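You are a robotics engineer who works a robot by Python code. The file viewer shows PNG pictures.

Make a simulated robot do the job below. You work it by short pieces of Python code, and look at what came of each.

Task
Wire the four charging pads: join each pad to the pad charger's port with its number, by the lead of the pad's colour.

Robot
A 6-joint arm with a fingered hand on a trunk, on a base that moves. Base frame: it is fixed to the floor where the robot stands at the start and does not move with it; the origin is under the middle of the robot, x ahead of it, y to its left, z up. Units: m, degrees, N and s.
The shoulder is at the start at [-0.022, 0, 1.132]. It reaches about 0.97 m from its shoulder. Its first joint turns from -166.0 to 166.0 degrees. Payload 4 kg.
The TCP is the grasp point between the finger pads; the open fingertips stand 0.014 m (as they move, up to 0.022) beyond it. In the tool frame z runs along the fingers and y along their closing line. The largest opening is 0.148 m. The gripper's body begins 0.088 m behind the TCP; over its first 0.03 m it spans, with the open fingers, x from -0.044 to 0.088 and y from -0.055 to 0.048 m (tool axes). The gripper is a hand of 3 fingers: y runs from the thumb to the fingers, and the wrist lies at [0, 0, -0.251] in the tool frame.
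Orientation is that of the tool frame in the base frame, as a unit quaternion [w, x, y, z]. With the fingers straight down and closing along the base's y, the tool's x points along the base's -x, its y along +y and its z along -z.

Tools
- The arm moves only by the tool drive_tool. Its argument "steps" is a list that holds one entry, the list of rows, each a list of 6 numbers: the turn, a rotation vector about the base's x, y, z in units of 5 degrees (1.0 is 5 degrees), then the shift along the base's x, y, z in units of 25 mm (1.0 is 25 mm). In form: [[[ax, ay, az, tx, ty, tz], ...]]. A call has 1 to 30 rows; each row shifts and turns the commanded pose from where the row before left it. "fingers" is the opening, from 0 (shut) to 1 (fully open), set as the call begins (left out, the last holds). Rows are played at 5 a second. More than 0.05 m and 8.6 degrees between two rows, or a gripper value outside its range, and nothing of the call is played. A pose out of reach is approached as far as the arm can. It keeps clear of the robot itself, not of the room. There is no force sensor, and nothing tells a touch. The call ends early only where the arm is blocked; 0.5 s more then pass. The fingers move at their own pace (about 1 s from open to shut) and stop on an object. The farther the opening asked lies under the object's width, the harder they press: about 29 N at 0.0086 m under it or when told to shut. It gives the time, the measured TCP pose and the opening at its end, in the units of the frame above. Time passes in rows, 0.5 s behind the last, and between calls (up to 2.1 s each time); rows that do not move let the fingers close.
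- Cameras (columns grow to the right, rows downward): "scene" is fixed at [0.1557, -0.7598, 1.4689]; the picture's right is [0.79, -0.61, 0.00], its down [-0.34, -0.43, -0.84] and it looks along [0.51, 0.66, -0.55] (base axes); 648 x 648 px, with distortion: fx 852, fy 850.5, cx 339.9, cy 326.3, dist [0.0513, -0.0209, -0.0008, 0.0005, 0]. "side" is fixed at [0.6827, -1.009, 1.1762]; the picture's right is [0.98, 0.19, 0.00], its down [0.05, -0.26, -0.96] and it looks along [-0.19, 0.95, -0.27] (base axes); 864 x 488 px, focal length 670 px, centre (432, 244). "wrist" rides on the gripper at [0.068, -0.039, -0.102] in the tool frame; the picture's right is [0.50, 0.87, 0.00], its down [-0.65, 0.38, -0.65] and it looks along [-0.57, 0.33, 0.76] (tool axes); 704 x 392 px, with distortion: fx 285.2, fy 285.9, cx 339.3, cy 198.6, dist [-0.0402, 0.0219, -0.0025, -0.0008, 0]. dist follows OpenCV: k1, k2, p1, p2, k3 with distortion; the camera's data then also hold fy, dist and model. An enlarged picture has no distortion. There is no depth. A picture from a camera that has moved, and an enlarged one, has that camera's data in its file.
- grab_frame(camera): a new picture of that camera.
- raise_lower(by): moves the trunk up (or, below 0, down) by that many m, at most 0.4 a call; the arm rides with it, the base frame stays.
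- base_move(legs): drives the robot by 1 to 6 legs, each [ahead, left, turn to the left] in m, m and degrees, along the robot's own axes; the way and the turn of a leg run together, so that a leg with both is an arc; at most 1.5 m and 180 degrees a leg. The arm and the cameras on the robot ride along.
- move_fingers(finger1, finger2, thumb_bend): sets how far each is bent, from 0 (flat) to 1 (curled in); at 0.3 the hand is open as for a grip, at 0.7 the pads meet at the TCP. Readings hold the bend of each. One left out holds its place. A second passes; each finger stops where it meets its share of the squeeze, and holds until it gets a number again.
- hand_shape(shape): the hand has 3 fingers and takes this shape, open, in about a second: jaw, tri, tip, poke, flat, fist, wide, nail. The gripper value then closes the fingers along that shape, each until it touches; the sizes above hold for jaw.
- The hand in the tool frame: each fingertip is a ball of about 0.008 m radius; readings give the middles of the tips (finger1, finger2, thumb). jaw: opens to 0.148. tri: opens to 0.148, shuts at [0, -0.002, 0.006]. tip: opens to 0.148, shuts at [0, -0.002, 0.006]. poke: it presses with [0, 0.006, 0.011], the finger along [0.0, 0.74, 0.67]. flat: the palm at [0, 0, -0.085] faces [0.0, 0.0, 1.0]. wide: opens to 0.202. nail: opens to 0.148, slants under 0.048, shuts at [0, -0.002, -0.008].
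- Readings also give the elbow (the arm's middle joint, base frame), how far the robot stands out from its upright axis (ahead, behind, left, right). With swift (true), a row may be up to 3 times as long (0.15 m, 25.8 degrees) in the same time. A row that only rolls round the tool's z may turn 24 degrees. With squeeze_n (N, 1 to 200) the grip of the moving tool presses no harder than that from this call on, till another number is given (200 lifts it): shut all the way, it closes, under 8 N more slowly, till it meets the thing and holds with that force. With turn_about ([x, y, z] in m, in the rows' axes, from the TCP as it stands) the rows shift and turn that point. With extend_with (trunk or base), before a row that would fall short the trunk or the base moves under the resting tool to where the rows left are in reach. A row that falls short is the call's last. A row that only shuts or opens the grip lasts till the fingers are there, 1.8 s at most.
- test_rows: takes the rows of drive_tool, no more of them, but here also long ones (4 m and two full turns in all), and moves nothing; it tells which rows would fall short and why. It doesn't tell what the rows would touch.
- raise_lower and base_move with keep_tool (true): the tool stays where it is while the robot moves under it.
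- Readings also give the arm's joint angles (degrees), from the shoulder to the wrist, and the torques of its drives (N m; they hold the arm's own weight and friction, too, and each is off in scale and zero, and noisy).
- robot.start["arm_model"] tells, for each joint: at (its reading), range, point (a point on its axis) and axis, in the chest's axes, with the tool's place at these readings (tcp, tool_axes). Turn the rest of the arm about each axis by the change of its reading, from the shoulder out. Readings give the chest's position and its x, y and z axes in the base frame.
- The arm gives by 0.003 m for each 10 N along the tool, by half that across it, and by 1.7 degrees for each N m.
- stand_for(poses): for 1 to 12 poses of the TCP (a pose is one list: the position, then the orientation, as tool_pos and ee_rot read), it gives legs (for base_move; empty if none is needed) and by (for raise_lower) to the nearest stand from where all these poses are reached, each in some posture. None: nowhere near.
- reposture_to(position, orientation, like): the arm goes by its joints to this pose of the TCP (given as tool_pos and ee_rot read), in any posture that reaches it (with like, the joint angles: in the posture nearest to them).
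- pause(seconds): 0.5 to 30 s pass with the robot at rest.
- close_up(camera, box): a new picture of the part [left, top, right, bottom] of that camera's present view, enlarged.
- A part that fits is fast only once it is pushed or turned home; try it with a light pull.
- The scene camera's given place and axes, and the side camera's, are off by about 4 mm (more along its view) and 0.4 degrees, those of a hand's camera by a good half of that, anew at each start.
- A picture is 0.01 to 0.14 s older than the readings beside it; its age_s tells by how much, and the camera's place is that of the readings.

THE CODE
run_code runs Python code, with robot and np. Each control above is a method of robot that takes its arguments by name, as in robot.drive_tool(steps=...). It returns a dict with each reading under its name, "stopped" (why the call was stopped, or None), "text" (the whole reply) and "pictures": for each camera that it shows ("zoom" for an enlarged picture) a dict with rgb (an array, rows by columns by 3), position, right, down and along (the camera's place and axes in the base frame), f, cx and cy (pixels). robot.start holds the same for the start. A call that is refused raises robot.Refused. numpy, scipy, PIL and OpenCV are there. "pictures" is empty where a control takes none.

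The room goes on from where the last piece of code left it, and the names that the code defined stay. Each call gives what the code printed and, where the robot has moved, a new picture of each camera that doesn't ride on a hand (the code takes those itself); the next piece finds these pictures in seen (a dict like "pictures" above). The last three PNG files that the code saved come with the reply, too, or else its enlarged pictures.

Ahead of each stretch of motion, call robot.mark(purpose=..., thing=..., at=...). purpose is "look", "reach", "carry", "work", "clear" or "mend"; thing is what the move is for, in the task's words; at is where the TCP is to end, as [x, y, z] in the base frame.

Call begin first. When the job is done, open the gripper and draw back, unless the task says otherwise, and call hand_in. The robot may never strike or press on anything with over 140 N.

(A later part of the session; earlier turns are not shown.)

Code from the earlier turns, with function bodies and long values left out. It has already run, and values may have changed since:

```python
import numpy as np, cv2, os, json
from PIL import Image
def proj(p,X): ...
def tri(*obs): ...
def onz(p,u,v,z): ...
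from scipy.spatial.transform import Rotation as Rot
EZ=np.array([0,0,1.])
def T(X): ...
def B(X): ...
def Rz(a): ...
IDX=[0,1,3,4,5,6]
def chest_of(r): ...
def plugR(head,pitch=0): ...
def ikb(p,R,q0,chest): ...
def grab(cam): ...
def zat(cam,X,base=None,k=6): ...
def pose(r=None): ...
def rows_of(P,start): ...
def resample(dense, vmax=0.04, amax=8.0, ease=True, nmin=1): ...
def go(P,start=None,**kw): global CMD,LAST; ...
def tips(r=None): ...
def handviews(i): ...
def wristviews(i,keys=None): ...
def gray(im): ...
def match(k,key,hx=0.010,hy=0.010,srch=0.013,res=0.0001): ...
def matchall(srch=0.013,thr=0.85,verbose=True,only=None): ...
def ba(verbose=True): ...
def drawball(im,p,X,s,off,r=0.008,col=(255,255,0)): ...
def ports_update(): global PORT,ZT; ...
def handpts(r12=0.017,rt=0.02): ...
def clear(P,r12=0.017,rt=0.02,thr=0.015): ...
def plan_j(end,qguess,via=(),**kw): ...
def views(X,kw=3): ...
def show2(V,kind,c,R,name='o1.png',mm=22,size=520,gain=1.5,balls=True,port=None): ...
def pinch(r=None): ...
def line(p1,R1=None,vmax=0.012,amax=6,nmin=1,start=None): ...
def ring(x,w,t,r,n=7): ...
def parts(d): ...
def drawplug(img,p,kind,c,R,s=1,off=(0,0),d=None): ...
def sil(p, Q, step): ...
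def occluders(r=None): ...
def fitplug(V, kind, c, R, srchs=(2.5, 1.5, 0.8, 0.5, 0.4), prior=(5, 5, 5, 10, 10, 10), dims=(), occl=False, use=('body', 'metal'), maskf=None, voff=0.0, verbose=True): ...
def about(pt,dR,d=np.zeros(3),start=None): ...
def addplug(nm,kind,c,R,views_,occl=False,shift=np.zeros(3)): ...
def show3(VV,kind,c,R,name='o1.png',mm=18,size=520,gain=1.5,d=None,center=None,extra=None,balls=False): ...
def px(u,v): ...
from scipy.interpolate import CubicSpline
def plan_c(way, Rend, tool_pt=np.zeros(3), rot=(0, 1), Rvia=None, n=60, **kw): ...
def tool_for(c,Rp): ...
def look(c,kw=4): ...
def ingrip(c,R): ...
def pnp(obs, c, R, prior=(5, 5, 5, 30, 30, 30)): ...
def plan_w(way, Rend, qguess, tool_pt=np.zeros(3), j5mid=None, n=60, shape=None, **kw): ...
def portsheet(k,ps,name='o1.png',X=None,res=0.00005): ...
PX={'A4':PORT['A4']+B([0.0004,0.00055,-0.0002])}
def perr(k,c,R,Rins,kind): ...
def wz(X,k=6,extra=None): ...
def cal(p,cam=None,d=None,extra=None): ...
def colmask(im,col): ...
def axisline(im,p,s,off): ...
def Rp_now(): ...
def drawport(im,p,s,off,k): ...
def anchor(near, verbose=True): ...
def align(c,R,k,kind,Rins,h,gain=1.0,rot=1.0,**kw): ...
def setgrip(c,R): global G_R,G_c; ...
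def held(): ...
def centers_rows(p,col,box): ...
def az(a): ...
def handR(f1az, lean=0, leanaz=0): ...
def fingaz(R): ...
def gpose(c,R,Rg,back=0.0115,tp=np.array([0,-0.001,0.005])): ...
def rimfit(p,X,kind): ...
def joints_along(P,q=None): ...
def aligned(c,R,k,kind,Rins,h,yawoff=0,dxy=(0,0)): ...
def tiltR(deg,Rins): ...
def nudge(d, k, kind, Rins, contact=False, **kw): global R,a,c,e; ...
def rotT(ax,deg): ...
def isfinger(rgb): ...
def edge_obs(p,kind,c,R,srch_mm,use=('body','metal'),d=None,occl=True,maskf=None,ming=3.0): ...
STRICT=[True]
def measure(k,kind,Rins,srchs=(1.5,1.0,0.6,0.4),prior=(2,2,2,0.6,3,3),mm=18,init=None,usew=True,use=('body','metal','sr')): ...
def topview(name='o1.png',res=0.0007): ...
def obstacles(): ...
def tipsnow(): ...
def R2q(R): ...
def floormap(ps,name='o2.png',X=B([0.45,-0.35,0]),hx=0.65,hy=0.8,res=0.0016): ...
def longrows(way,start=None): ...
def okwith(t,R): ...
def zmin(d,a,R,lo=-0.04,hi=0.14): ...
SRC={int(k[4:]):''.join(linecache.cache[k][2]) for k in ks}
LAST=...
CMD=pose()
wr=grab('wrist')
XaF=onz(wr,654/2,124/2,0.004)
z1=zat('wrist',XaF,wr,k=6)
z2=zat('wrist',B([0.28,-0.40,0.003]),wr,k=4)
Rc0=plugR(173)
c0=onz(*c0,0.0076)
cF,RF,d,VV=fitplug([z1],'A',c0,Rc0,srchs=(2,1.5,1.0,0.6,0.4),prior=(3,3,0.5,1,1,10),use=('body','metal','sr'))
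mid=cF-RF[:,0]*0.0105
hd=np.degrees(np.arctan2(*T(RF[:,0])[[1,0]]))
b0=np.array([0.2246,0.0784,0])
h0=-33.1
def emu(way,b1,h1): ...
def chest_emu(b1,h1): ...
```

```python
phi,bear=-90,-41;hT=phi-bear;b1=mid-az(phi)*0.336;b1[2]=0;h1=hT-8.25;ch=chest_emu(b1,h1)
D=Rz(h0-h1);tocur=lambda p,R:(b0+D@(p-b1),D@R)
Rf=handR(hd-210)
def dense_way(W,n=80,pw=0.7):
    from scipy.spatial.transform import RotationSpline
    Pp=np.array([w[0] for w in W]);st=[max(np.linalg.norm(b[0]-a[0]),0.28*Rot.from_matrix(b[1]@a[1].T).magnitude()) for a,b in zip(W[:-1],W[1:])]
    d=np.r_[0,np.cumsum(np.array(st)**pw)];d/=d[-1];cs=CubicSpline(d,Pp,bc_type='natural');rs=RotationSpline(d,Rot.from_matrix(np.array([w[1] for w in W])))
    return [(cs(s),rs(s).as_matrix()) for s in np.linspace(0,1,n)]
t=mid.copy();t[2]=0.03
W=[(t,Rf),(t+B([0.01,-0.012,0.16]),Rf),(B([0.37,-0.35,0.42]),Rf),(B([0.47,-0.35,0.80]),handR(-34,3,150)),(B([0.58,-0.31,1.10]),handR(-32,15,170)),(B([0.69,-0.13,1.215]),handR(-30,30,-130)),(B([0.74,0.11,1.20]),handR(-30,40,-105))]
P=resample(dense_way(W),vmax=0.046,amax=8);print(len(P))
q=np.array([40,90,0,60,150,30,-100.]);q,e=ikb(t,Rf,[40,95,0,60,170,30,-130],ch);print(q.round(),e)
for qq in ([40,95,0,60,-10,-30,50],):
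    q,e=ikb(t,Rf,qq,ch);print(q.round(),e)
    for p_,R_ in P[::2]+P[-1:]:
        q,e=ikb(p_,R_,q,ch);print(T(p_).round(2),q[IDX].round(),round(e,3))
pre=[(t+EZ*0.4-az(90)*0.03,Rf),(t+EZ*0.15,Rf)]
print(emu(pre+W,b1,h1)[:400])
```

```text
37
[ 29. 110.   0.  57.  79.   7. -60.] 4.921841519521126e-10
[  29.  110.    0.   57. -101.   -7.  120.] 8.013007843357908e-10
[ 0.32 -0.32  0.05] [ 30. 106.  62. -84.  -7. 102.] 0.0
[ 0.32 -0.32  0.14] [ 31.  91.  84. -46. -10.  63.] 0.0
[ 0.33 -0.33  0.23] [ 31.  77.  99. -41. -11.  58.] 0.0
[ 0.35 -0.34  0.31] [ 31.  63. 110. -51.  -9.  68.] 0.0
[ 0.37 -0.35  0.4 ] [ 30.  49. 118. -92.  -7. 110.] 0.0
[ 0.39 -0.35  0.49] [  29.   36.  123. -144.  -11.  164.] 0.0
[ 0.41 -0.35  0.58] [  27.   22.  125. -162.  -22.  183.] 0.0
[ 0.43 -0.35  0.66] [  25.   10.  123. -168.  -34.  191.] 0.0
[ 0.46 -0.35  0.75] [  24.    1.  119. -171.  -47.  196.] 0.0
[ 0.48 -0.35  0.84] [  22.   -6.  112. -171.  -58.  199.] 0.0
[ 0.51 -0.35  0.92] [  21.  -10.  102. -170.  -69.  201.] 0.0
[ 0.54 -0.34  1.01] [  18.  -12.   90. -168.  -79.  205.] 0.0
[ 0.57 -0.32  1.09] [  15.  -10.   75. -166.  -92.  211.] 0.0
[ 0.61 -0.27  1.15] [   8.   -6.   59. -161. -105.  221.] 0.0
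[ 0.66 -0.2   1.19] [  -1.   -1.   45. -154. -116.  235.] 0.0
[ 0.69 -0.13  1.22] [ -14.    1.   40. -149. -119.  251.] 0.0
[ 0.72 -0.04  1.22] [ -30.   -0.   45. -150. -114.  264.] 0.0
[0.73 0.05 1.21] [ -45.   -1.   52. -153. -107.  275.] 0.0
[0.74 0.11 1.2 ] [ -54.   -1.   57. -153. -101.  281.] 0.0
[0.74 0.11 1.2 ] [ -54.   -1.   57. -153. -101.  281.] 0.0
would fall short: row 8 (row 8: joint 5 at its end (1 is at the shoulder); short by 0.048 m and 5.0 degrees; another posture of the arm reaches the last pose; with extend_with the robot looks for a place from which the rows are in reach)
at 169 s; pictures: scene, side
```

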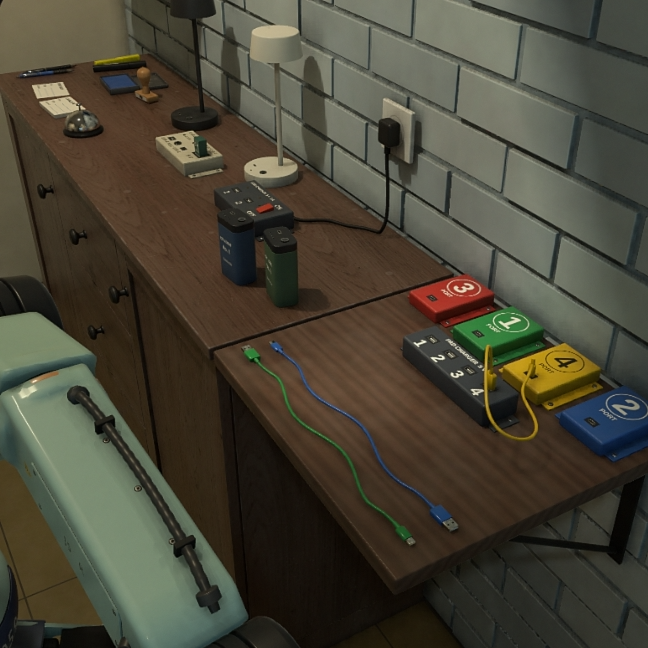

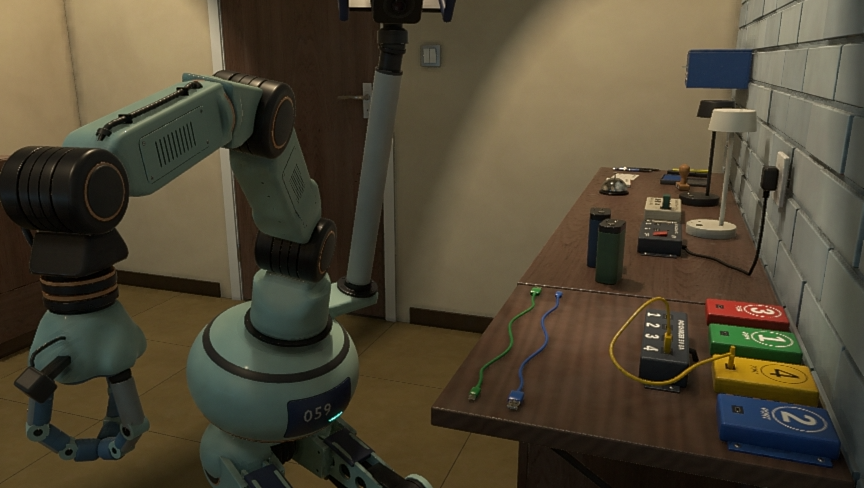

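```python
via=(B([0.345,-0.385,0.20]),Rf)
pv,Rv=tocur(*via)
P=resample(dense_way([CMD,(CMD[0]*0.45+pv*0.55+az(-55)*0.03,Rot.from_rotvec(Rot.from_matrix(Rv@CMD[1].T).as_rotvec()*0.6).as_matrix()@CMD[1]),(pv,Rv)]),vmax=0.046,amax=8.3)
J=joints_along(P);print(len(P),T(pv));print(J.round()[::2],J[-1].round())
txt=robot.test_rows(steps=[rows_of(P,CMD)[:30]])['text'];print(txt[:100]);assert 'every row' in txt
robot.mark(purpose='mend',thing='red lead: pick it up from the floor by its large plug',at=list(map(float,mid)))
go(P,fingers=0.19)
th=np.radians(h1-h0);leg=Rz((h1-h0)/2).T@Rz(h0).T@(b1-b0)/(np.sin(th/2)/(th/2));print(leg,h1-h0,b1,h1)
r=robot.base_move(legs=[[float(leg[0]),float(leg[1]),float(h1-h0)]]);LAST=r;print(r['text'])
CMD=pose();print(T(CMD[0]),fingaz(CMD[1]))
wr=grab('wrist');Image.fromarray((255*(wr['rgb']/255.)**0.7).astype(np.uint8)).resize((1408,784)).save('a1.png');print(proj(wr,mid))
```

```text
17 [ 0.4028 -0.2488  0.2   ]
[[ 56.  33.  64.  12.  75. 102.   0.]
 [ 53.  33.  76.  12.  63.  87.   0.]
 [ 49.  36.  84.  13.  52.  71.   0.]
 [ 46.  40.  90.  15.  41.  55.   0.]
 [ 43.  47.  93.  18.  31.  39.   0.]
 [ 40.  55.  94.  24.  22.  20.   0.]
 [ 36.  64.  93.  36.  14.  -1.   0.]
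 [ 33.  74.  90.  57.   9. -33.   0.]
 [ 30.  81.  85.  78.   7. -61.   0.]] [ 30.  81.  85.  78.   7. -61.   0.]
every row is in reach
fingertips at the last pose, as now bent (base frame): [[0.369, -0.307, 0.206]
t 173.2 T [ 0.4019 -0.2503  0.1989] err mm [-0.9 -1.5 -1.1] deg [0.06 0.25 0.06] w 0.0278 [0.67, 0.67, 0.56] [[0.0191, 0.0109, -0.0081], [-0.0189, 0.0109, -0.0082], [-0.0015, -0.0219, -0.0075]] [30.0, 81.2, 0.0, 84.9, 76.3, 7.1, -58.6]
[ 0.1391 -0.0078  0.    ] -24.15 [ 0.3164 -0.0249  0.    ] -57.25
t: 174.9
tool_pos: [0.2827, -0.4294, 0.1984]
ee_rot: [-0.001, 0.992, -0.125, 0.0]
width: 0.0278
shape: nail
bend: [0.67, 0.67, 0.56]
fingertips: [[0.0191, 0.0109, -0.0081], [-0.0189, 0.0109, -0.0082], [-0.0015, -0.0219, -0.0075]]
joint angles: [30.0, 81.2, 0.0, 84.9, 76.3, 7.2, -58.5]
joint torques: [2.08, -19.29, -0.73, -1.15, 0.33, -0.14, -0.11]
elbow: [0.3213, -0.3782, 0.7912]
trunk travel left (down, up): [-0.002, 0.315]
robot x, y, heading: [0.3138, -0.0195, -57.5]
stands out: [0.404, 0.307, 0.363, 0.321]
chest position: [0.2907, 0.0156, 0.8571]
chest axes: [[0.5231, -0.8171, -0.2424], [0.8422, 0.5392, -0.0001], [0.1308, -0.2041, 0.9702]]
[ 0.3414 -0.3844  0.1984] [-36, -156, 84]
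[[265.8617  55.1059]]
at 175 s; pictures: scene, side, a1.png
```

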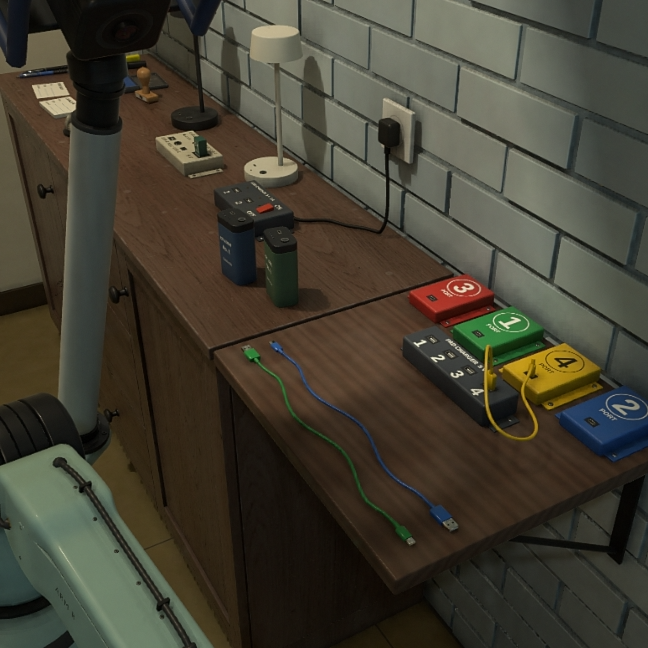

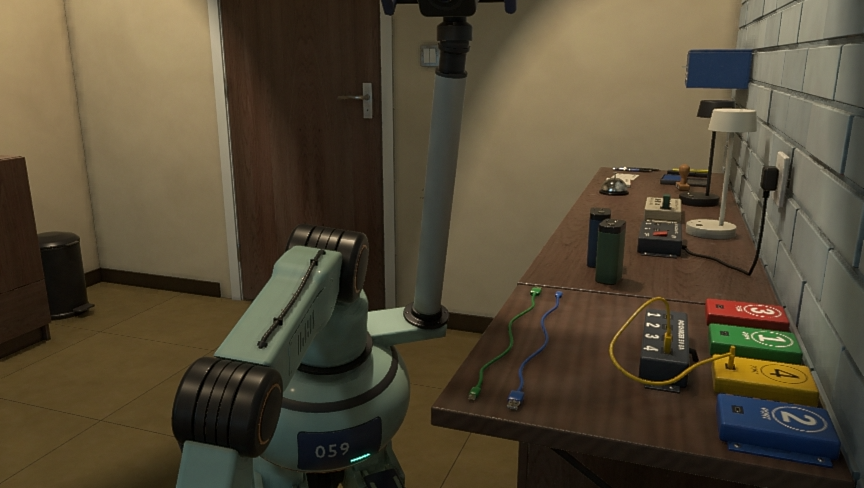

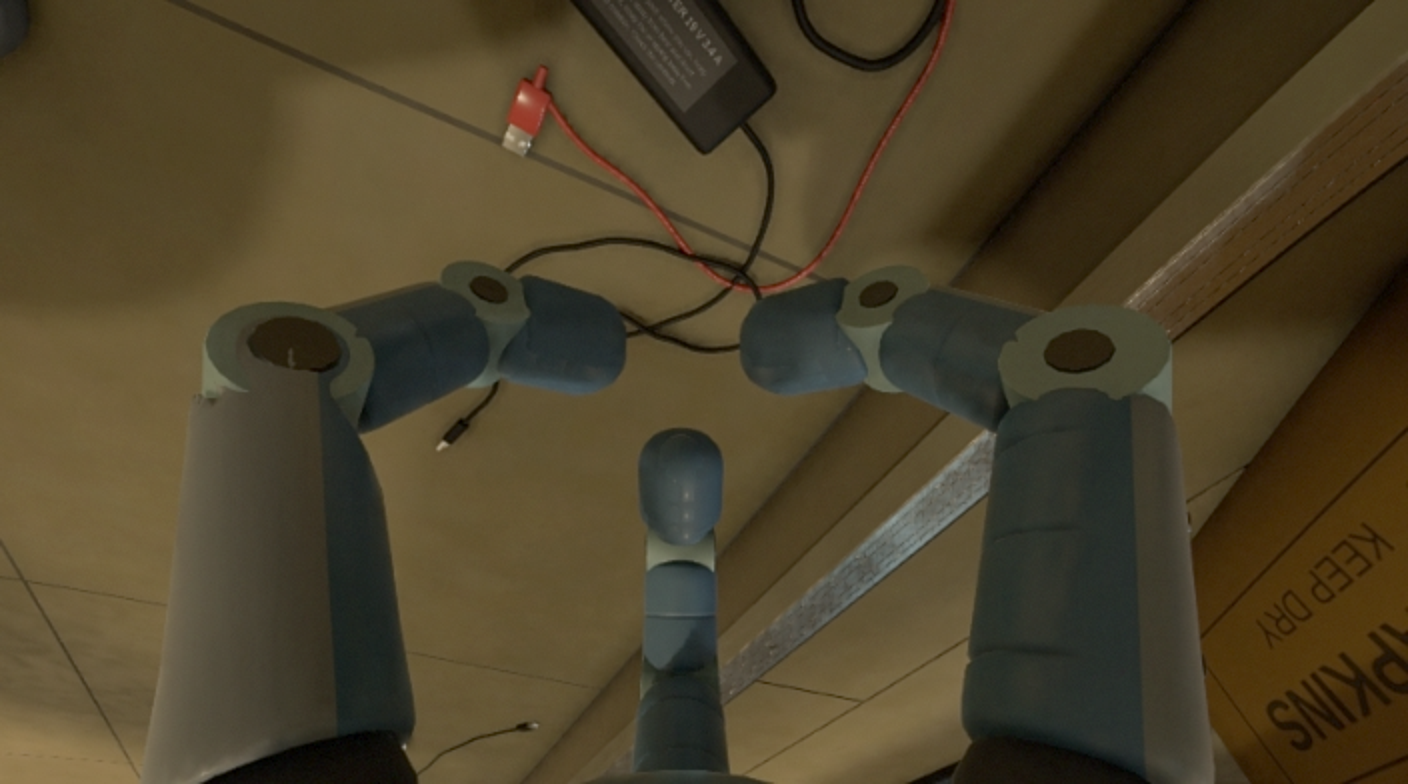

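```python
z2=zat('wrist',mid,wr,k=6)
STRICT[0]=False
X_=onz(wr,526/2,112/2,0.005);print(T(X_))
c0=cF+ (X_-(cF-RF[:,0]*0.006))*np.array([1,1,0])
cF2,RF2,d,VV=fitplug([z2],'A',c0,plugR(hd),srchs=(3,2,1.5,1.0,0.6,0.4),prior=(3,3,0.3,1,1,10),use=('body','metal','sr'));STRICT[0]=True
show3([z2],'A',cF2,RF2,mm=30,size=700,gain=1.8,name='a1.png')
bx=np.array([0.3138,-0.0195,0]);m_=cF2-RF2[:,0]*0.0105;print(T(m_),np.linalg.norm((m_-bx)[:2]))
```

```text
[ 0.3152 -0.3131  0.005 ]
fit [ 0.3069 -0.313   0.004 ] fwd [-0.995  0.086  0.057] left [-0.085 -0.996  0.007] n [263] sd [0.08 0.03 0.21 0.52 0.4  0.07] {} voff []
[ 0.3174 -0.3139  0.0034] 0.339692481229026
at 175 s; pictures: a1.png
```

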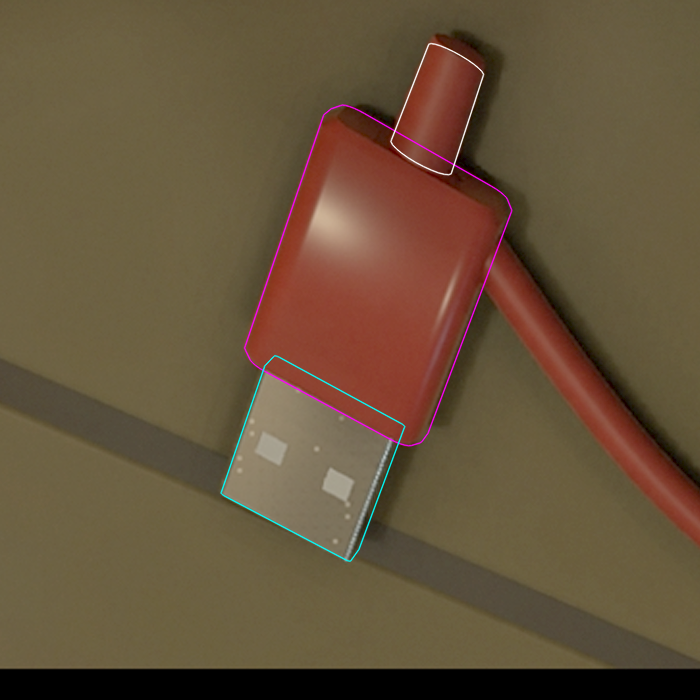

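```python
hd=174.7;Rf=handR(hd-210);midF=m_.copy();midF[2]=0.0038
ERR=np.array([0,-0.0008,-0.001])
g=midF-Rf@np.array([0,-0.0035,0])-ERR;g[2]=0.017
P=resample(dense_way([CMD,(g+B([0.005,-0.012,0.05]),Rf),(g,Rf)]),vmax=0.04,amax=8,nmin=5)
J=joints_along(P);print(len(P));print(J.round())
txt=robot.test_rows(steps=[rows_of(P+[(g-EZ*0.019,Rf)],CMD)[:30]])['text'];print(txt[:100]);assert 'every row' in txt
go(P)
wr=grab('wrist');z3=zat('wrist',midF,wr,k=3)
STRICT[0]=False
cF3,RF3,d,VV=fitplug([z3],'A',cF2,plugR(hd),occl=occluders(),srchs=(2,1.5,1.0,0.6,0.4),prior=(3,3,0.3,1,1,10),use=('body','metal','sr'));STRICT[0]=True
ingrip(cF3,RF3)
show3([z3],'A',cF3,RF3,mm=35,size=800,gain=2.0,name='a1.png',balls=True,center=midF+EZ*0.008)
```

```text
7
[[ 30.  83.  84.  82.   7. -65.   0.]
 [ 30.  87.  81.  94.   7. -76.   0.]
 [ 29.  92.  77. 101.   7. -83.   0.]
 [ 29.  97.  72. 102.   7. -84.   0.]
 [ 29. 103.  65.  95.   7. -77.   0.]
 [ 29. 109.  57.  74.   7. -56.   0.]
 [ 28. 112.  52.  63.   7. -45.   0.]]
every row is in reach
fingertips at the last pose, as now bent (base frame): [[0.284, -0.374, 0.007]
t 176.8 T [ 0.318  -0.3162  0.0177] err mm [1.  0.4 0.7] deg [ 0.23  0.12 -0.23] w 0.0278 [0.68, 0.67, 0.56] [[0.0191, 0.0109, -0.0081], [-0.0189, 0.0109, -0.0082], [-0.0015, -0.0219, -0.0075]] [28.5, 112.3, 0.0, 51.7, 60.1, 7.7, -41.2]
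fit [ 0.3066 -0.3147  0.0033] fwd [-0.995  0.101  0.022] left [-0.102 -0.995 -0.014] n [215] sd [0.08 0.04 0.12 0.42 0.2  0.08] {} voff []
balls in plug frame (fwd,left,up) mm [[-30.2, 10.9, 23.2], [7.8, 11.1, 22.5], [-9.4, -21.8, 21.9]] tool z in plug [-0.02  0.01 -1.  ] tool x [-1.    -0.005  0.02 ]
at 177 s; pictures: scene, side, a1.png
```

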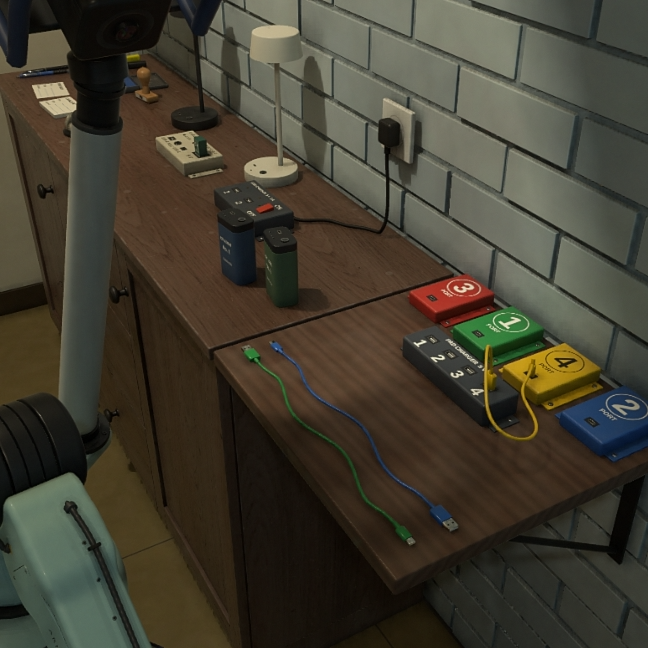

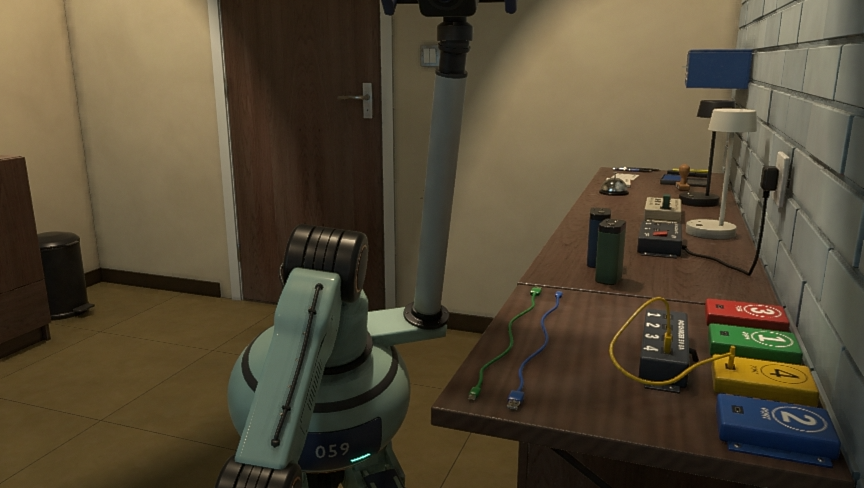

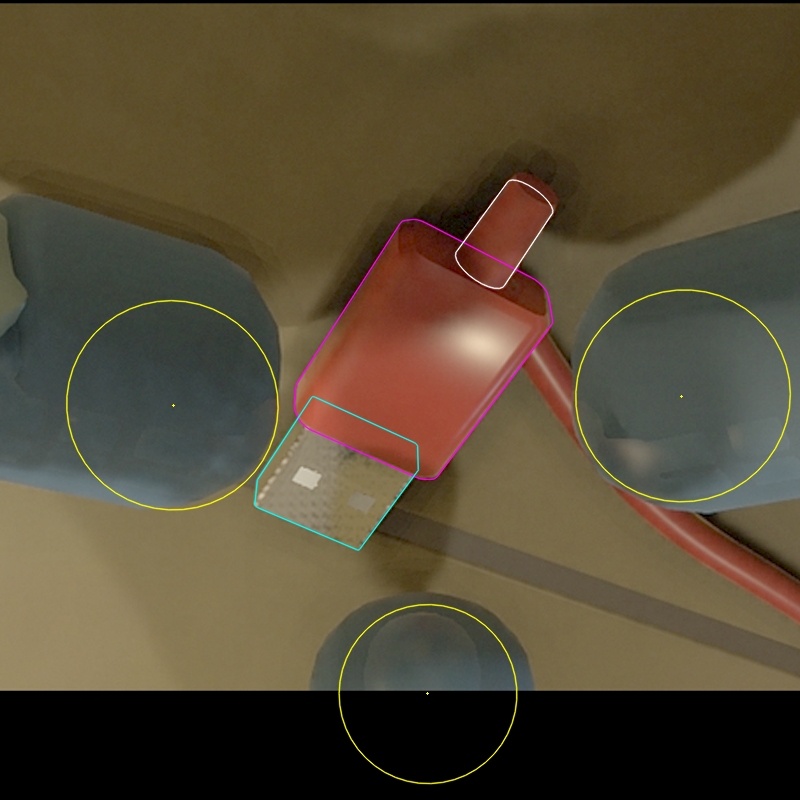

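```python
p,Rt=CMD;dxy=RF3[:,1]*0.0032+RF3[:,0]*0.0004;dxy[2]=0
tqf=np.array(LAST['joint torques'])
P=[(p+dxy*a-EZ*d,Rt) for a,d in ((0.7,0.004),(1,0.010),(1,0.0145),(1,0.0168))]
r=go(P);print(np.array(r['joint torques'])-tqf);ingrip(cF3,RF3)
r=go([CMD],fingers=0,squeeze_n=5);print(np.array(r['joint torques'])-tqf);ingrip(cF3,RF3)
p,Rt=CMD
r=go([(p+EZ*d,Rt) for d in (0.004,0.011,0.019,0.027)])
m2=pose()[0]+pose()[1]@np.array([0,-0.0035,-0.004])
z4=wz(m2,3)
STRICT[0]=True
c4,R4,d,VV=fitplug([z4],'A',cF3+EZ*0.027,RF3,occl=occluders(),srchs=(3,2,1.5,1.0,0.6,0.4),prior=(3,3,3,8,8,8),use=('body','metal','sr'));ingrip(c4,R4)
show3([z4],'A',c4,R4,mm=30,size=800,gain=2.0,name='a1.png',balls=True,center=m2)
```

```text
STOPPED stopped in row 4: the arm was blocked; the commanded pose is now the measured one t: 178.5
tool_pos: [0.2583, -0.3739, -0.0008]
ee_rot: [0.019, 0.99, -0.137, 0.039]
width: 0.0267
shape: nail
bend: [0.72, 0.71, 0.55]
fingertips: [[0.0143, 0.005, -0.0111], [-0.0162, 0.0082, -0.0097], [0.0006, -0.0222, -0.0106]]
joint angles: [31.7, 118.8, 0.0, 40.1, 61.2, 12.9, -42.7]
joint torques: [-4.25, -23.48, -0.72, -13.42, 1.72, -2.37, 0.09]
elbow: [0.2804, -0.27, 0.5805]
joints allow a turn about the tool's z of: [210.0, -140.0]
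trunk travel left (down, up): [-0.002, 0.315]
robot x, y, heading: [0.3142, -0.0199, -57.5]
stands out: [0.336, 0.308, 0.364, 0.311]
chest position: [0.2919, 0.017, 0.8584]
chest axes: [[0.5227, -0.8177, -0.2412], [0.8424, 0.5389, -0.0012], [0.131, -0.2026, 0.9705]]
stopped in row 4: the arm was blocked; the commanded pose is now the measured one
[ -6.46  -7.63  -0.03 -11.87   1.5   -2.21   0.15]
balls in plug frame (fwd,left,up) mm [[-17.6, 22.8, 8.9], [12.7, 25.3, 4.5], [-4.8, -4.7, 5.9]] tool z in plug [-0.103  0.043 -0.994] tool x [-0.994  0.027  0.105]
t 179.3 T [ 0.3102 -0.3356 -0.0005] err mm [ 0.9 -2.6  0.3] deg [-0.39  0.7   1.01] w 0.0235 [0.73, 0.71, 0.54] [[0.0117, 0.0039, -0.0114], [-0.0156, 0.0071, -0.0083], [0.0002, -0.0236, -0.0093]] [31.4, 118.6, 0.0, 40.2, 59.8, 12.4, -42.1]
[-5.95 -1.25  0.   -5.75  0.91 -0.38  0.17]
balls in plug frame (fwd,left,up) mm [[-16.3, 23.9, 9.2], [10.6, 27.0, 3.7], [-5.4, -3.6, 4.7]] tool z in plug [-0.093  0.049 -0.994] tool x [-0.996  0.009  0.093]
t 181.1 T [ 0.3099 -0.3315  0.0251] err mm [ 0.6  1.5 -1.1] deg [0.52 2.2  0.9 ] w 0.0175 [0.73, 0.72, 0.57] [[0.0101, 0.0074, -0.009], [-0.012, 0.0087, -0.0106], [0.0002, -0.0203, -0.0079]] [30.8, 111.3, 0.0, 52.8, 78.7, 9.3, -61.0]
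fit [ 0.306  -0.3134  0.0308] fwd [-0.981  0.174 -0.09 ] left [-0.16  -0.976 -0.146] n [69] sd [0.27 0.16 0.48 1.49 0.6  0.25] {} voff []
balls in plug frame (fwd,left,up) mm [[-17.4, 23.1, 5.8], [4.5, 25.3, 8.8], [-5.8, -3.4, 0.7]] tool z in plug [ 0.046  0.166 -0.985] tool x [-0.997 -0.054 -0.055]
at 181 s; pictures: scene, side, a1.png
```

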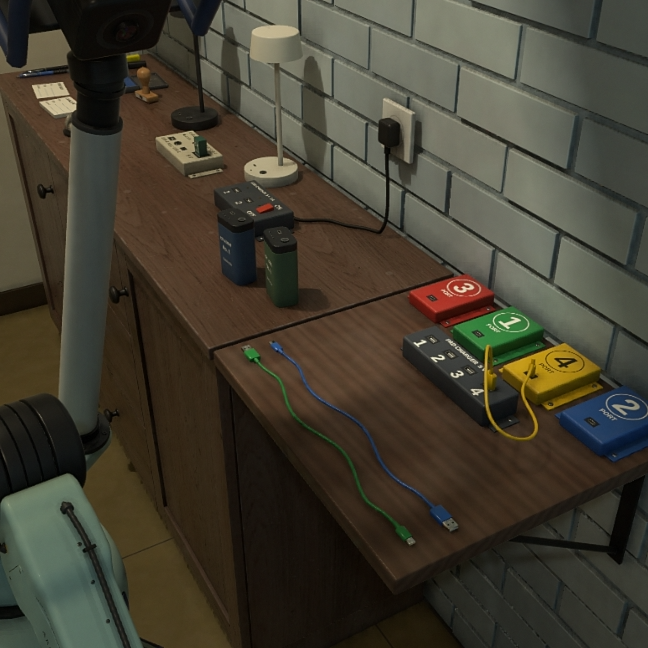

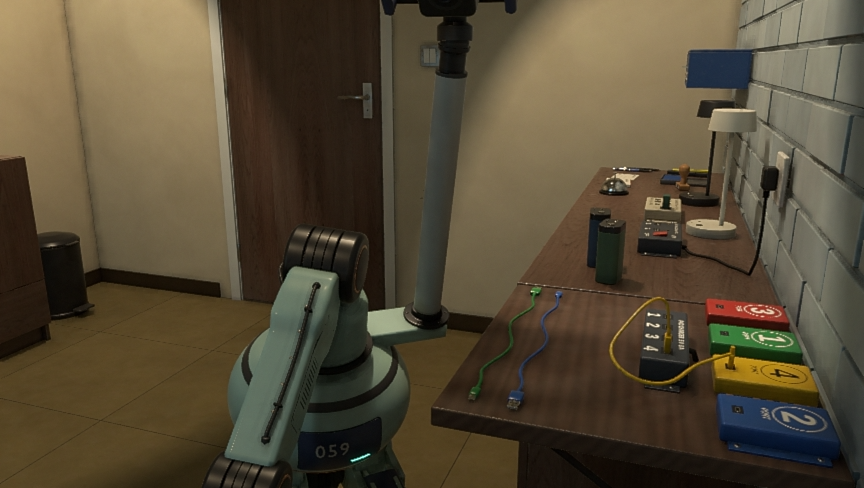

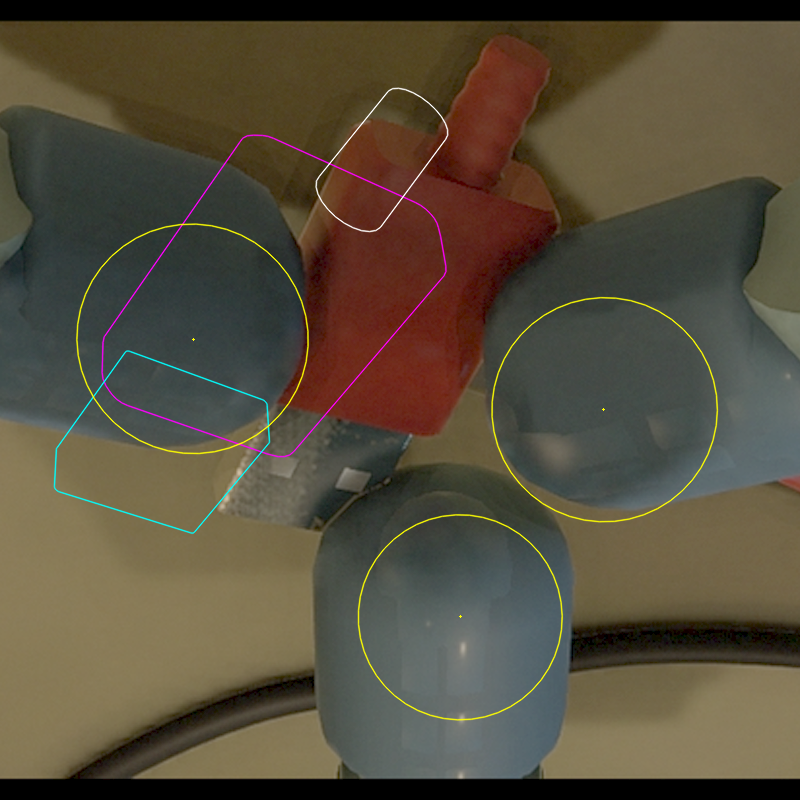

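```python
ob=[((-0.029,0,0),px(520,50)),((-0.021,0,0),px(462,170)),((0,0.0065,0.0038),px(436,435)),((0.0116,-0.0059,0.00225),px(222,512)),((0,0.0059,0.00225),px(412,436)),((-0.021,0.007,0.002),px(555,215)),((-0.021,-0.007,0.002),px(352,140))]
p,Rt=pose()
c5,R5=pnp(ob,p+Rt@np.array([-0.005,-0.005,-0.004]),plugR(185),prior=(3,3,1.5,30,15,15))
STRICT[0]=False
c5,R5,d,VV=fitplug([z4],'A',c5,R5,occl=occluders(),srchs=(1.2,1.0,0.6,0.4),prior=(3,3,3,8,8,8),use=('body','metal','sr'));ingrip(c5,R5);STRICT[0]=True
show3([z4],'A',c5,R5,mm=30,size=800,gain=2.0,name='a1.png',balls=True,center=m2)
print(LAST['text'])
```

```text
pnp [ 0.3111 -0.3228  0.0319] fwd [-0.9991 -0.0189 -0.0371] top [-0.0355 -0.0808  0.9961] res mm [-0.6  0.4 -0.2 -0.6 -0.3  1.  -0.4 -0.4  0.7 -0.3  0.3 -0.5  0.5  0.4]
fit [ 0.3076 -0.3241  0.0272] fwd [-0.997  0.03   0.066] left [-0.043 -0.978 -0.205] n [183] sd [0.11 0.06 0.14 0.46 0.28 0.12] {} voff []
balls in plug frame (fwd,left,up) mm [[-11.1, 13.3, 11.2], [11.1, 12.8, 10.3], [-3.8, -14.0, 2.8]] tool z in plug [-0.107  0.229 -0.967] tool x [-0.99   0.06   0.124]
t: 181.1
tool_pos: [0.2591, -0.3725, 0.0251]
ee_rot: [0.014, 0.991, -0.129, 0.02]
width: 0.0175
shape: nail
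bend: [0.73, 0.72, 0.57]
fingertips: [[0.0101, 0.0074, -0.009], [-0.012, 0.0087, -0.0106], [0.0002, -0.0203, -0.0079]]
joint angles: [30.8, 111.3, 0.0, 52.8, 78.7, 9.3, -61.0]
joint torques: [2.54, -16.14, -0.8, -1.49, 0.28, 0.05, -0.11]
elbow: [0.2905, -0.3029, 0.6153]
joints allow a turn about the tool's z of: [230.0, -110.0]
trunk travel left (down, up): [-0.002, 0.315]
robot x, y, heading: [0.3141, -0.0198, -57.5]
stands out: [0.334, 0.307, 0.363, 0.304]
chest position: [0.2916, 0.0149, 0.8589]
chest axes: [[0.5228, -0.8173, -0.2424], [0.8424, 0.5389, 0.0], [0.1306, -0.2042, 0.9702]]
at 181 s; pictures: a1.png
```

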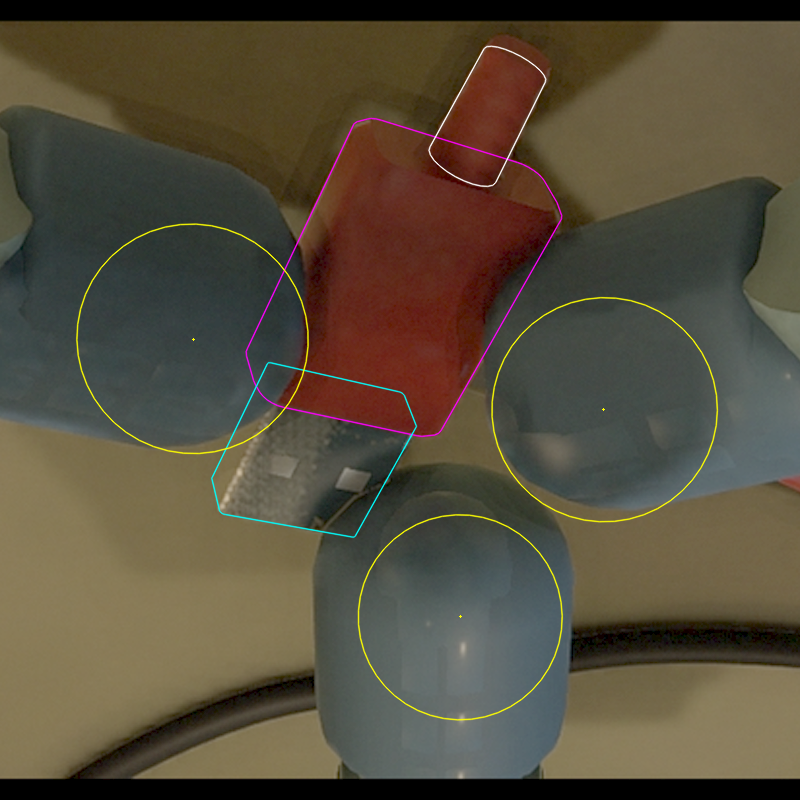

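```python
Rf=handR(-35)
W=[CMD,(B([0.322,-0.365,0.10]),Rf),(B([0.365,-0.415,0.26]),Rf),(B([0.42,-0.42,0.43]),handR(-33))]
P=resample(dense_way(W),vmax=0.036,amax=6)
J=joints_along(P);print(len(P));print(J.round())
txt=robot.test_rows(steps=[rows_of(P,CMD)[:30]])['text'];print(txt[:100]);assert 'every row' in txt
robot.mark(purpose='mend',thing='red lead: bring it back up to the shelf',at=list(map(float,B([0.74,0.11,1.2]))))
g0=((c5-pose()[0])@pose()[1],pose()[1].T@R5)
go(P)
p,Rt=pose();m2=p+Rt@np.array([0,-0.0035,-0.004]);z5=wz(m2,3)
show3([z5],'A',p+Rt@g0[0],Rt@g0[1],mm=30,size=800,gain=2.0,name='a1.png',balls=True,center=m2)
```

```text
14
[[ 32. 109.  56.  87.  11. -69.   0.]
 [ 31. 103.  62.  79.   9. -63.   0.]
 [ 30.  97.  68.  68.   8. -52.   0.]
 [ 30.  92.  72.  60.   7. -44.   0.]
 [ 30.  87.  77.  56.   7. -39.   0.]
 [ 30.  83.  81.  53.   8. -36.   0.]
 [ 29.  78.  85.  51.   8. -33.   0.]
 [ 29.  73.  89.  48.   9. -30.   0.]
 [ 29.  68.  92.  44.  10. -26.   0.]
 [ 28.  63.  96.  39.  11. -20.   0.]
 [ 27.  59.  99.  34.  12. -15.   0.]
 [ 26.  54. 102.  28.  13.  -9.   0.]
 [ 26.  49. 104.  24.  15.  -4.   0.]
 [ 25.  48. 105.  22.  16.  -2.   0.]]
every row is in reach
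fingertips at the last pose, as now bent (base frame): [[0.366, -0.483, 0.438]
t 184.3 T [ 0.4227 -0.4182  0.4298] err mm [ 2.7  1.8 -0.2] deg [0.35 2.31 0.7 ] w 0.0155 [0.73, 0.73, 0.57] [[0.0097, 0.0082, -0.0083], [-0.0092, 0.0074, -0.0094], [0.0007, -0.0179, -0.0081]] [23.9, 47.5, 0.0, 104.5, 12.8, 16.6, 7.5]
at 185 s; pictures: scene, side, a1.png
```

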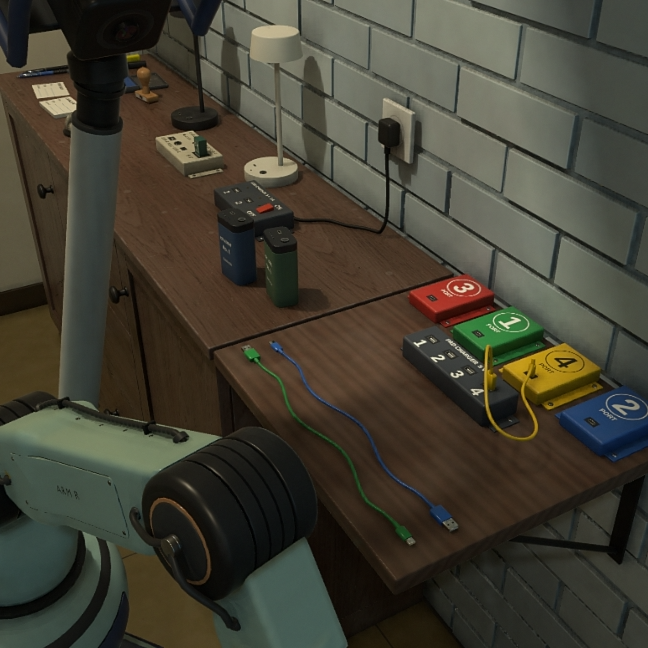

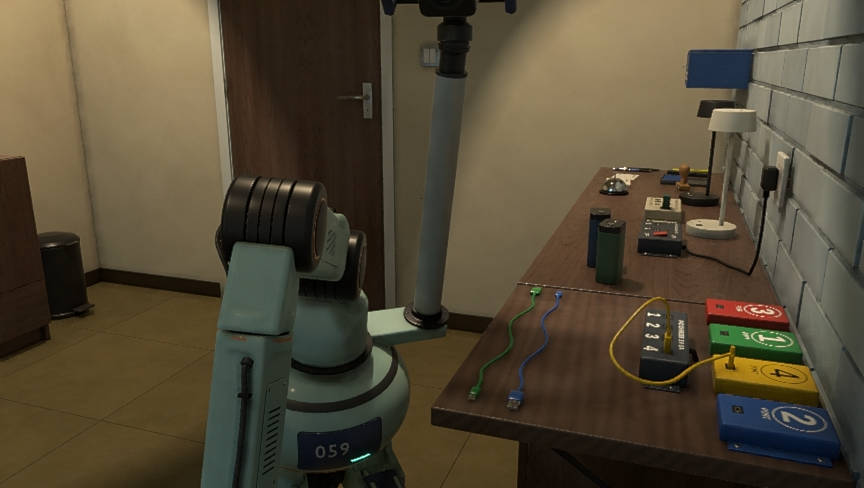

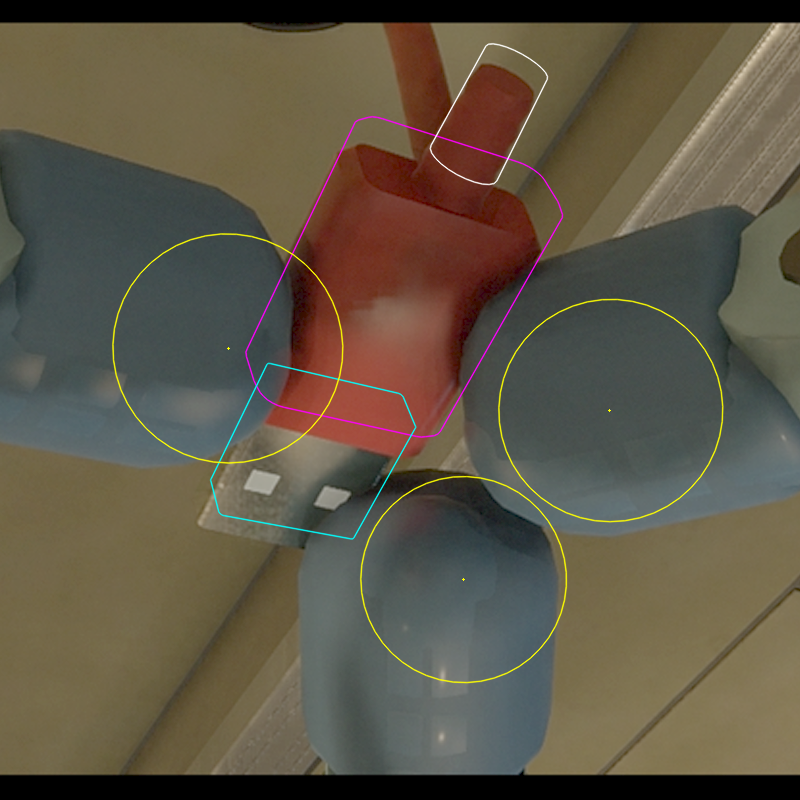

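```python
def smooth(dense,vmax=0.04,amax=8.0,e0=4,e1=4,nmin=1):
    s=[0]
    for (p,R),(p1,R1) in zip(dense[:-1],dense[1:]):
        s.append(s[-1]+max(np.linalg.norm(p1-p)/vmax,np.degrees(Rot.from_matrix(R1@R.T).magnitude())/amax,1e-9))
    s=np.array(s);L=s[-1];n=nmin
    while True:
        i=np.arange(n);w=np.minimum(1,np.minimum((i+1)/(e0+1),(n-i)/(e1+1)))
        if w.sum()>=L: break
        n+=1
    t=np.cumsum(w)/w.sum()*L;out=[]
    for x in t:
        i=max(min(np.searchsorted(s,x),len(s)-1),1);a=(x-s[i-1])/(s[i]-s[i-1]);(p,R),(p1,R1)=dense[i-1],dense[i]
        out.append((p+(p1-p)*a,Rot.from_rotvec(Rot.from_matrix(R1@R.T).as_rotvec()*a).as_matrix()@R))
    return out
def okrows(P,show=True):
    txt=robot.test_rows(steps=[rows_of(P,CMD)[:30]])['text']
    if show: J=joints_along(P);print(len(P),'joints min',J.min(0).round(),'max',J.max(0).round(),'step',np.abs(np.diff(J,axis=0)).max().round() if len(P)>1 else 0,txt[:110].split('\n')[0])
    assert 'every row' in txt,txt
CMD=pose()
P=smooth(dense_way([CMD,(B([0.47,-0.37,0.72]),handR(-32,3,130)),(B([0.53,-0.32,0.985]),handR(-30,10,150))]),vmax=0.046,e0=2,e1=2);okrows(P)
go(P)
assert LAST['width']>0.011
r=robot.raise_lower(by=0.23);LAST=r;print(r['text']);CMD=pose()
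assert LAST['width']>0.011
P=smooth(dense_way([CMD,(B([0.67,-0.13,1.235]),handR(-30,17,-170)),(B([0.742,0.11,1.215]),handR(-30,22,-130))]),vmax=0.044,e0=4,e1=4);okrows(P)
go(P)
```

```text
15 joints min [ 16. -14.  96.   9.  17.   8.   0.] max [ 24.  45. 118.  13.  77.  24.   0.] step 7.0 every row is in reach
t 190.6 T [ 0.5282 -0.3183  0.9856] err mm [-1.8  1.7  0.6] deg [ 0.32 -0.06  0.22] w 0.0153 [0.73, 0.73, 0.57] [[0.0097, 0.0082, -0.0083], [-0.0105, 0.0061, -0.009], [0.0007, -0.0179, -0.0081]] [16.1, -14.3, 0.0, 95.9, 10.0, 77.0, 23.7]
t: 194.1
tool_pos: [0.4767, -0.3909, 1.2142]
ee_rot: [0.044, 0.994, -0.069, 0.074]
width: 0.0153
shape: nail
bend: [0.73, 0.72, 0.57]
fingertips: [[0.0097, 0.0082, -0.0083], [-0.0105, 0.0061, -0.009], [0.0007, -0.0179, -0.0081]]
joint angles: [13.4, -6.6, 0.0, 91.9, 8.0, 77.4, 26.3]
joint torques: [0.28, -10.16, -0.86, -6.93, 0.39, -0.12, -0.06]
elbow: [0.3277, -0.0385, 1.4509]
trunk travel left (down, up): [-0.232, 0.085]
robot x, y, heading: [0.3141, -0.0197, -57.5]
stands out: [0.461, 0.301, 0.363, 0.26]
chest position: [0.2786, 0.035, 1.084]
chest axes: [[0.5315, -0.8308, -0.1651], [0.8424, 0.5389, 0.0], [0.089, -0.1391, 0.9863]]
16 joints min [-55. -12.  92.   7.  68.  27.   0.] max [13. -5. 97.  9. 78. 92.  0.] step 6.0 every row is in reach
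t 198.1 T [0.743  0.1102 1.2159] err mm [1.  0.2 0.9] deg [-0.48 -0.07  0.13] w 0.0152 [0.73, 0.73, 0.57] [[0.0096, 0.0075, -0.0078], [-0.0105, 0.0061, -0.009], [0.0007, -0.0179, -0.0081]] [-55.2, -5.1, 0.0, 96.1, 7.8, 68.0, 92.4]
at 198 s; pictures: scene, side
```

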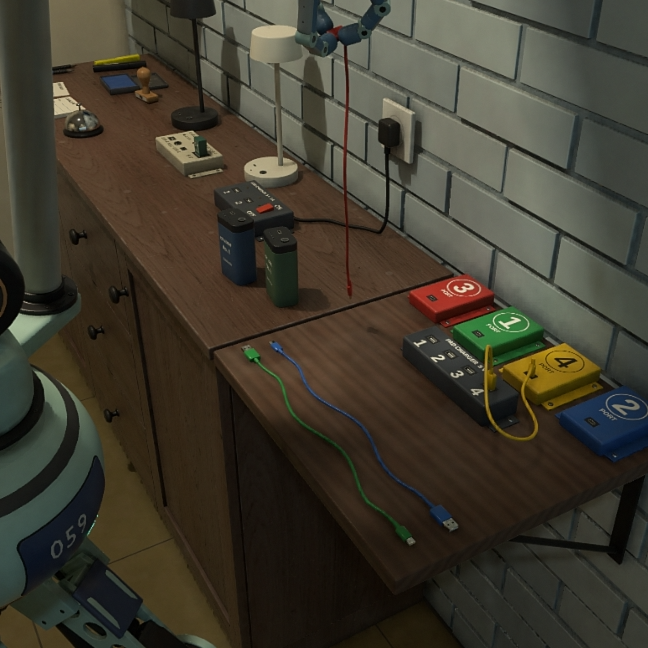

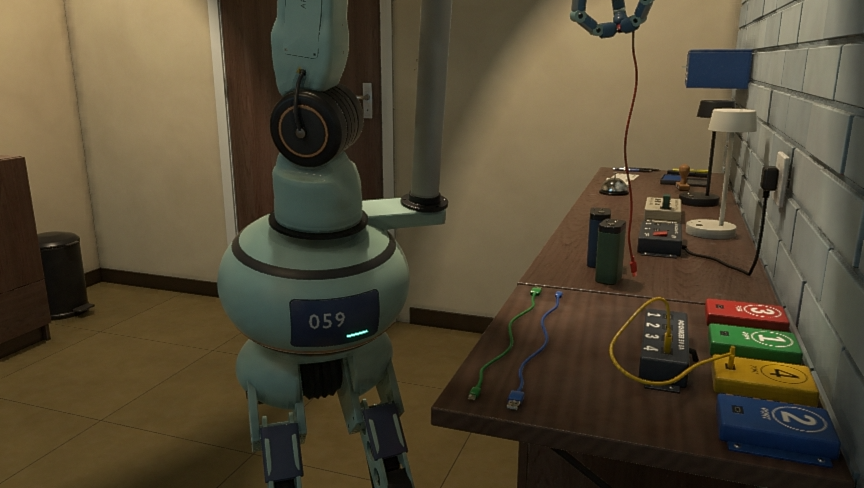

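```python
sc=cal(seen['scene'],'scene');si=cal(seen['side'],'side')
Xt,e=tri((sc,349.5,297),(si,635,275))[:2];print('C tip',T(Xt),e)
p,Rt=pose();c,R=p+Rt@g0[0],Rt@g0[1]
V=[zat('scene',c,sc),zat('side',c,si),wz(p+Rt@np.array([0,-0.0035,-0.004]),3)]
STRICT[0]=False
c6,R6,d,VV=fitplug([V[2],V[0],V[1]],'A',c,R,occl=occluders(),srchs=(2.5,1.5,1.0,0.6,0.4),prior=(3,3,3,8,8,8),use=('body','metal','sr'),voff=1.0);ingrip(c6,R6);STRICT[0]=True
show3(VV,'A',c6,R6,mm=32,size=620,gain=2.0,name='a1.png',balls=True)
pin=c6-R6[:,0]*0.021;print('pin',T(pin),'in tool',(pin-p)@Rt,'length',np.linalg.norm(pin-Xt))
```

```text
C tip [0.7888 0.1482 0.8491] [0.0006162582497455376, 0.0006162582497455456]
fit [0.7382 0.1137 1.2176] fwd [-0.971 -0.177 -0.162] left [ 0.228 -0.89  -0.396] n [110, 27, 33] sd [0.1  0.1  0.17 0.35 0.29 0.15] {} voff [ 0.68 -2.44  0.13 -1.75]
balls in plug frame (fwd,left,up) mm [[-10.8, 12.3, 9.8], [8.8, 7.7, 7.6], [-6.6, -13.8, 4.9]] tool z in plug [-0.134  0.174 -0.976] tool x [-0.975  0.153  0.161]
pin [0.7586 0.1174 1.221 ] in tool [ 0.0161 -0.0078  0.001 ] length 0.37443539184878827
at 200 s; pictures: a1.png
```

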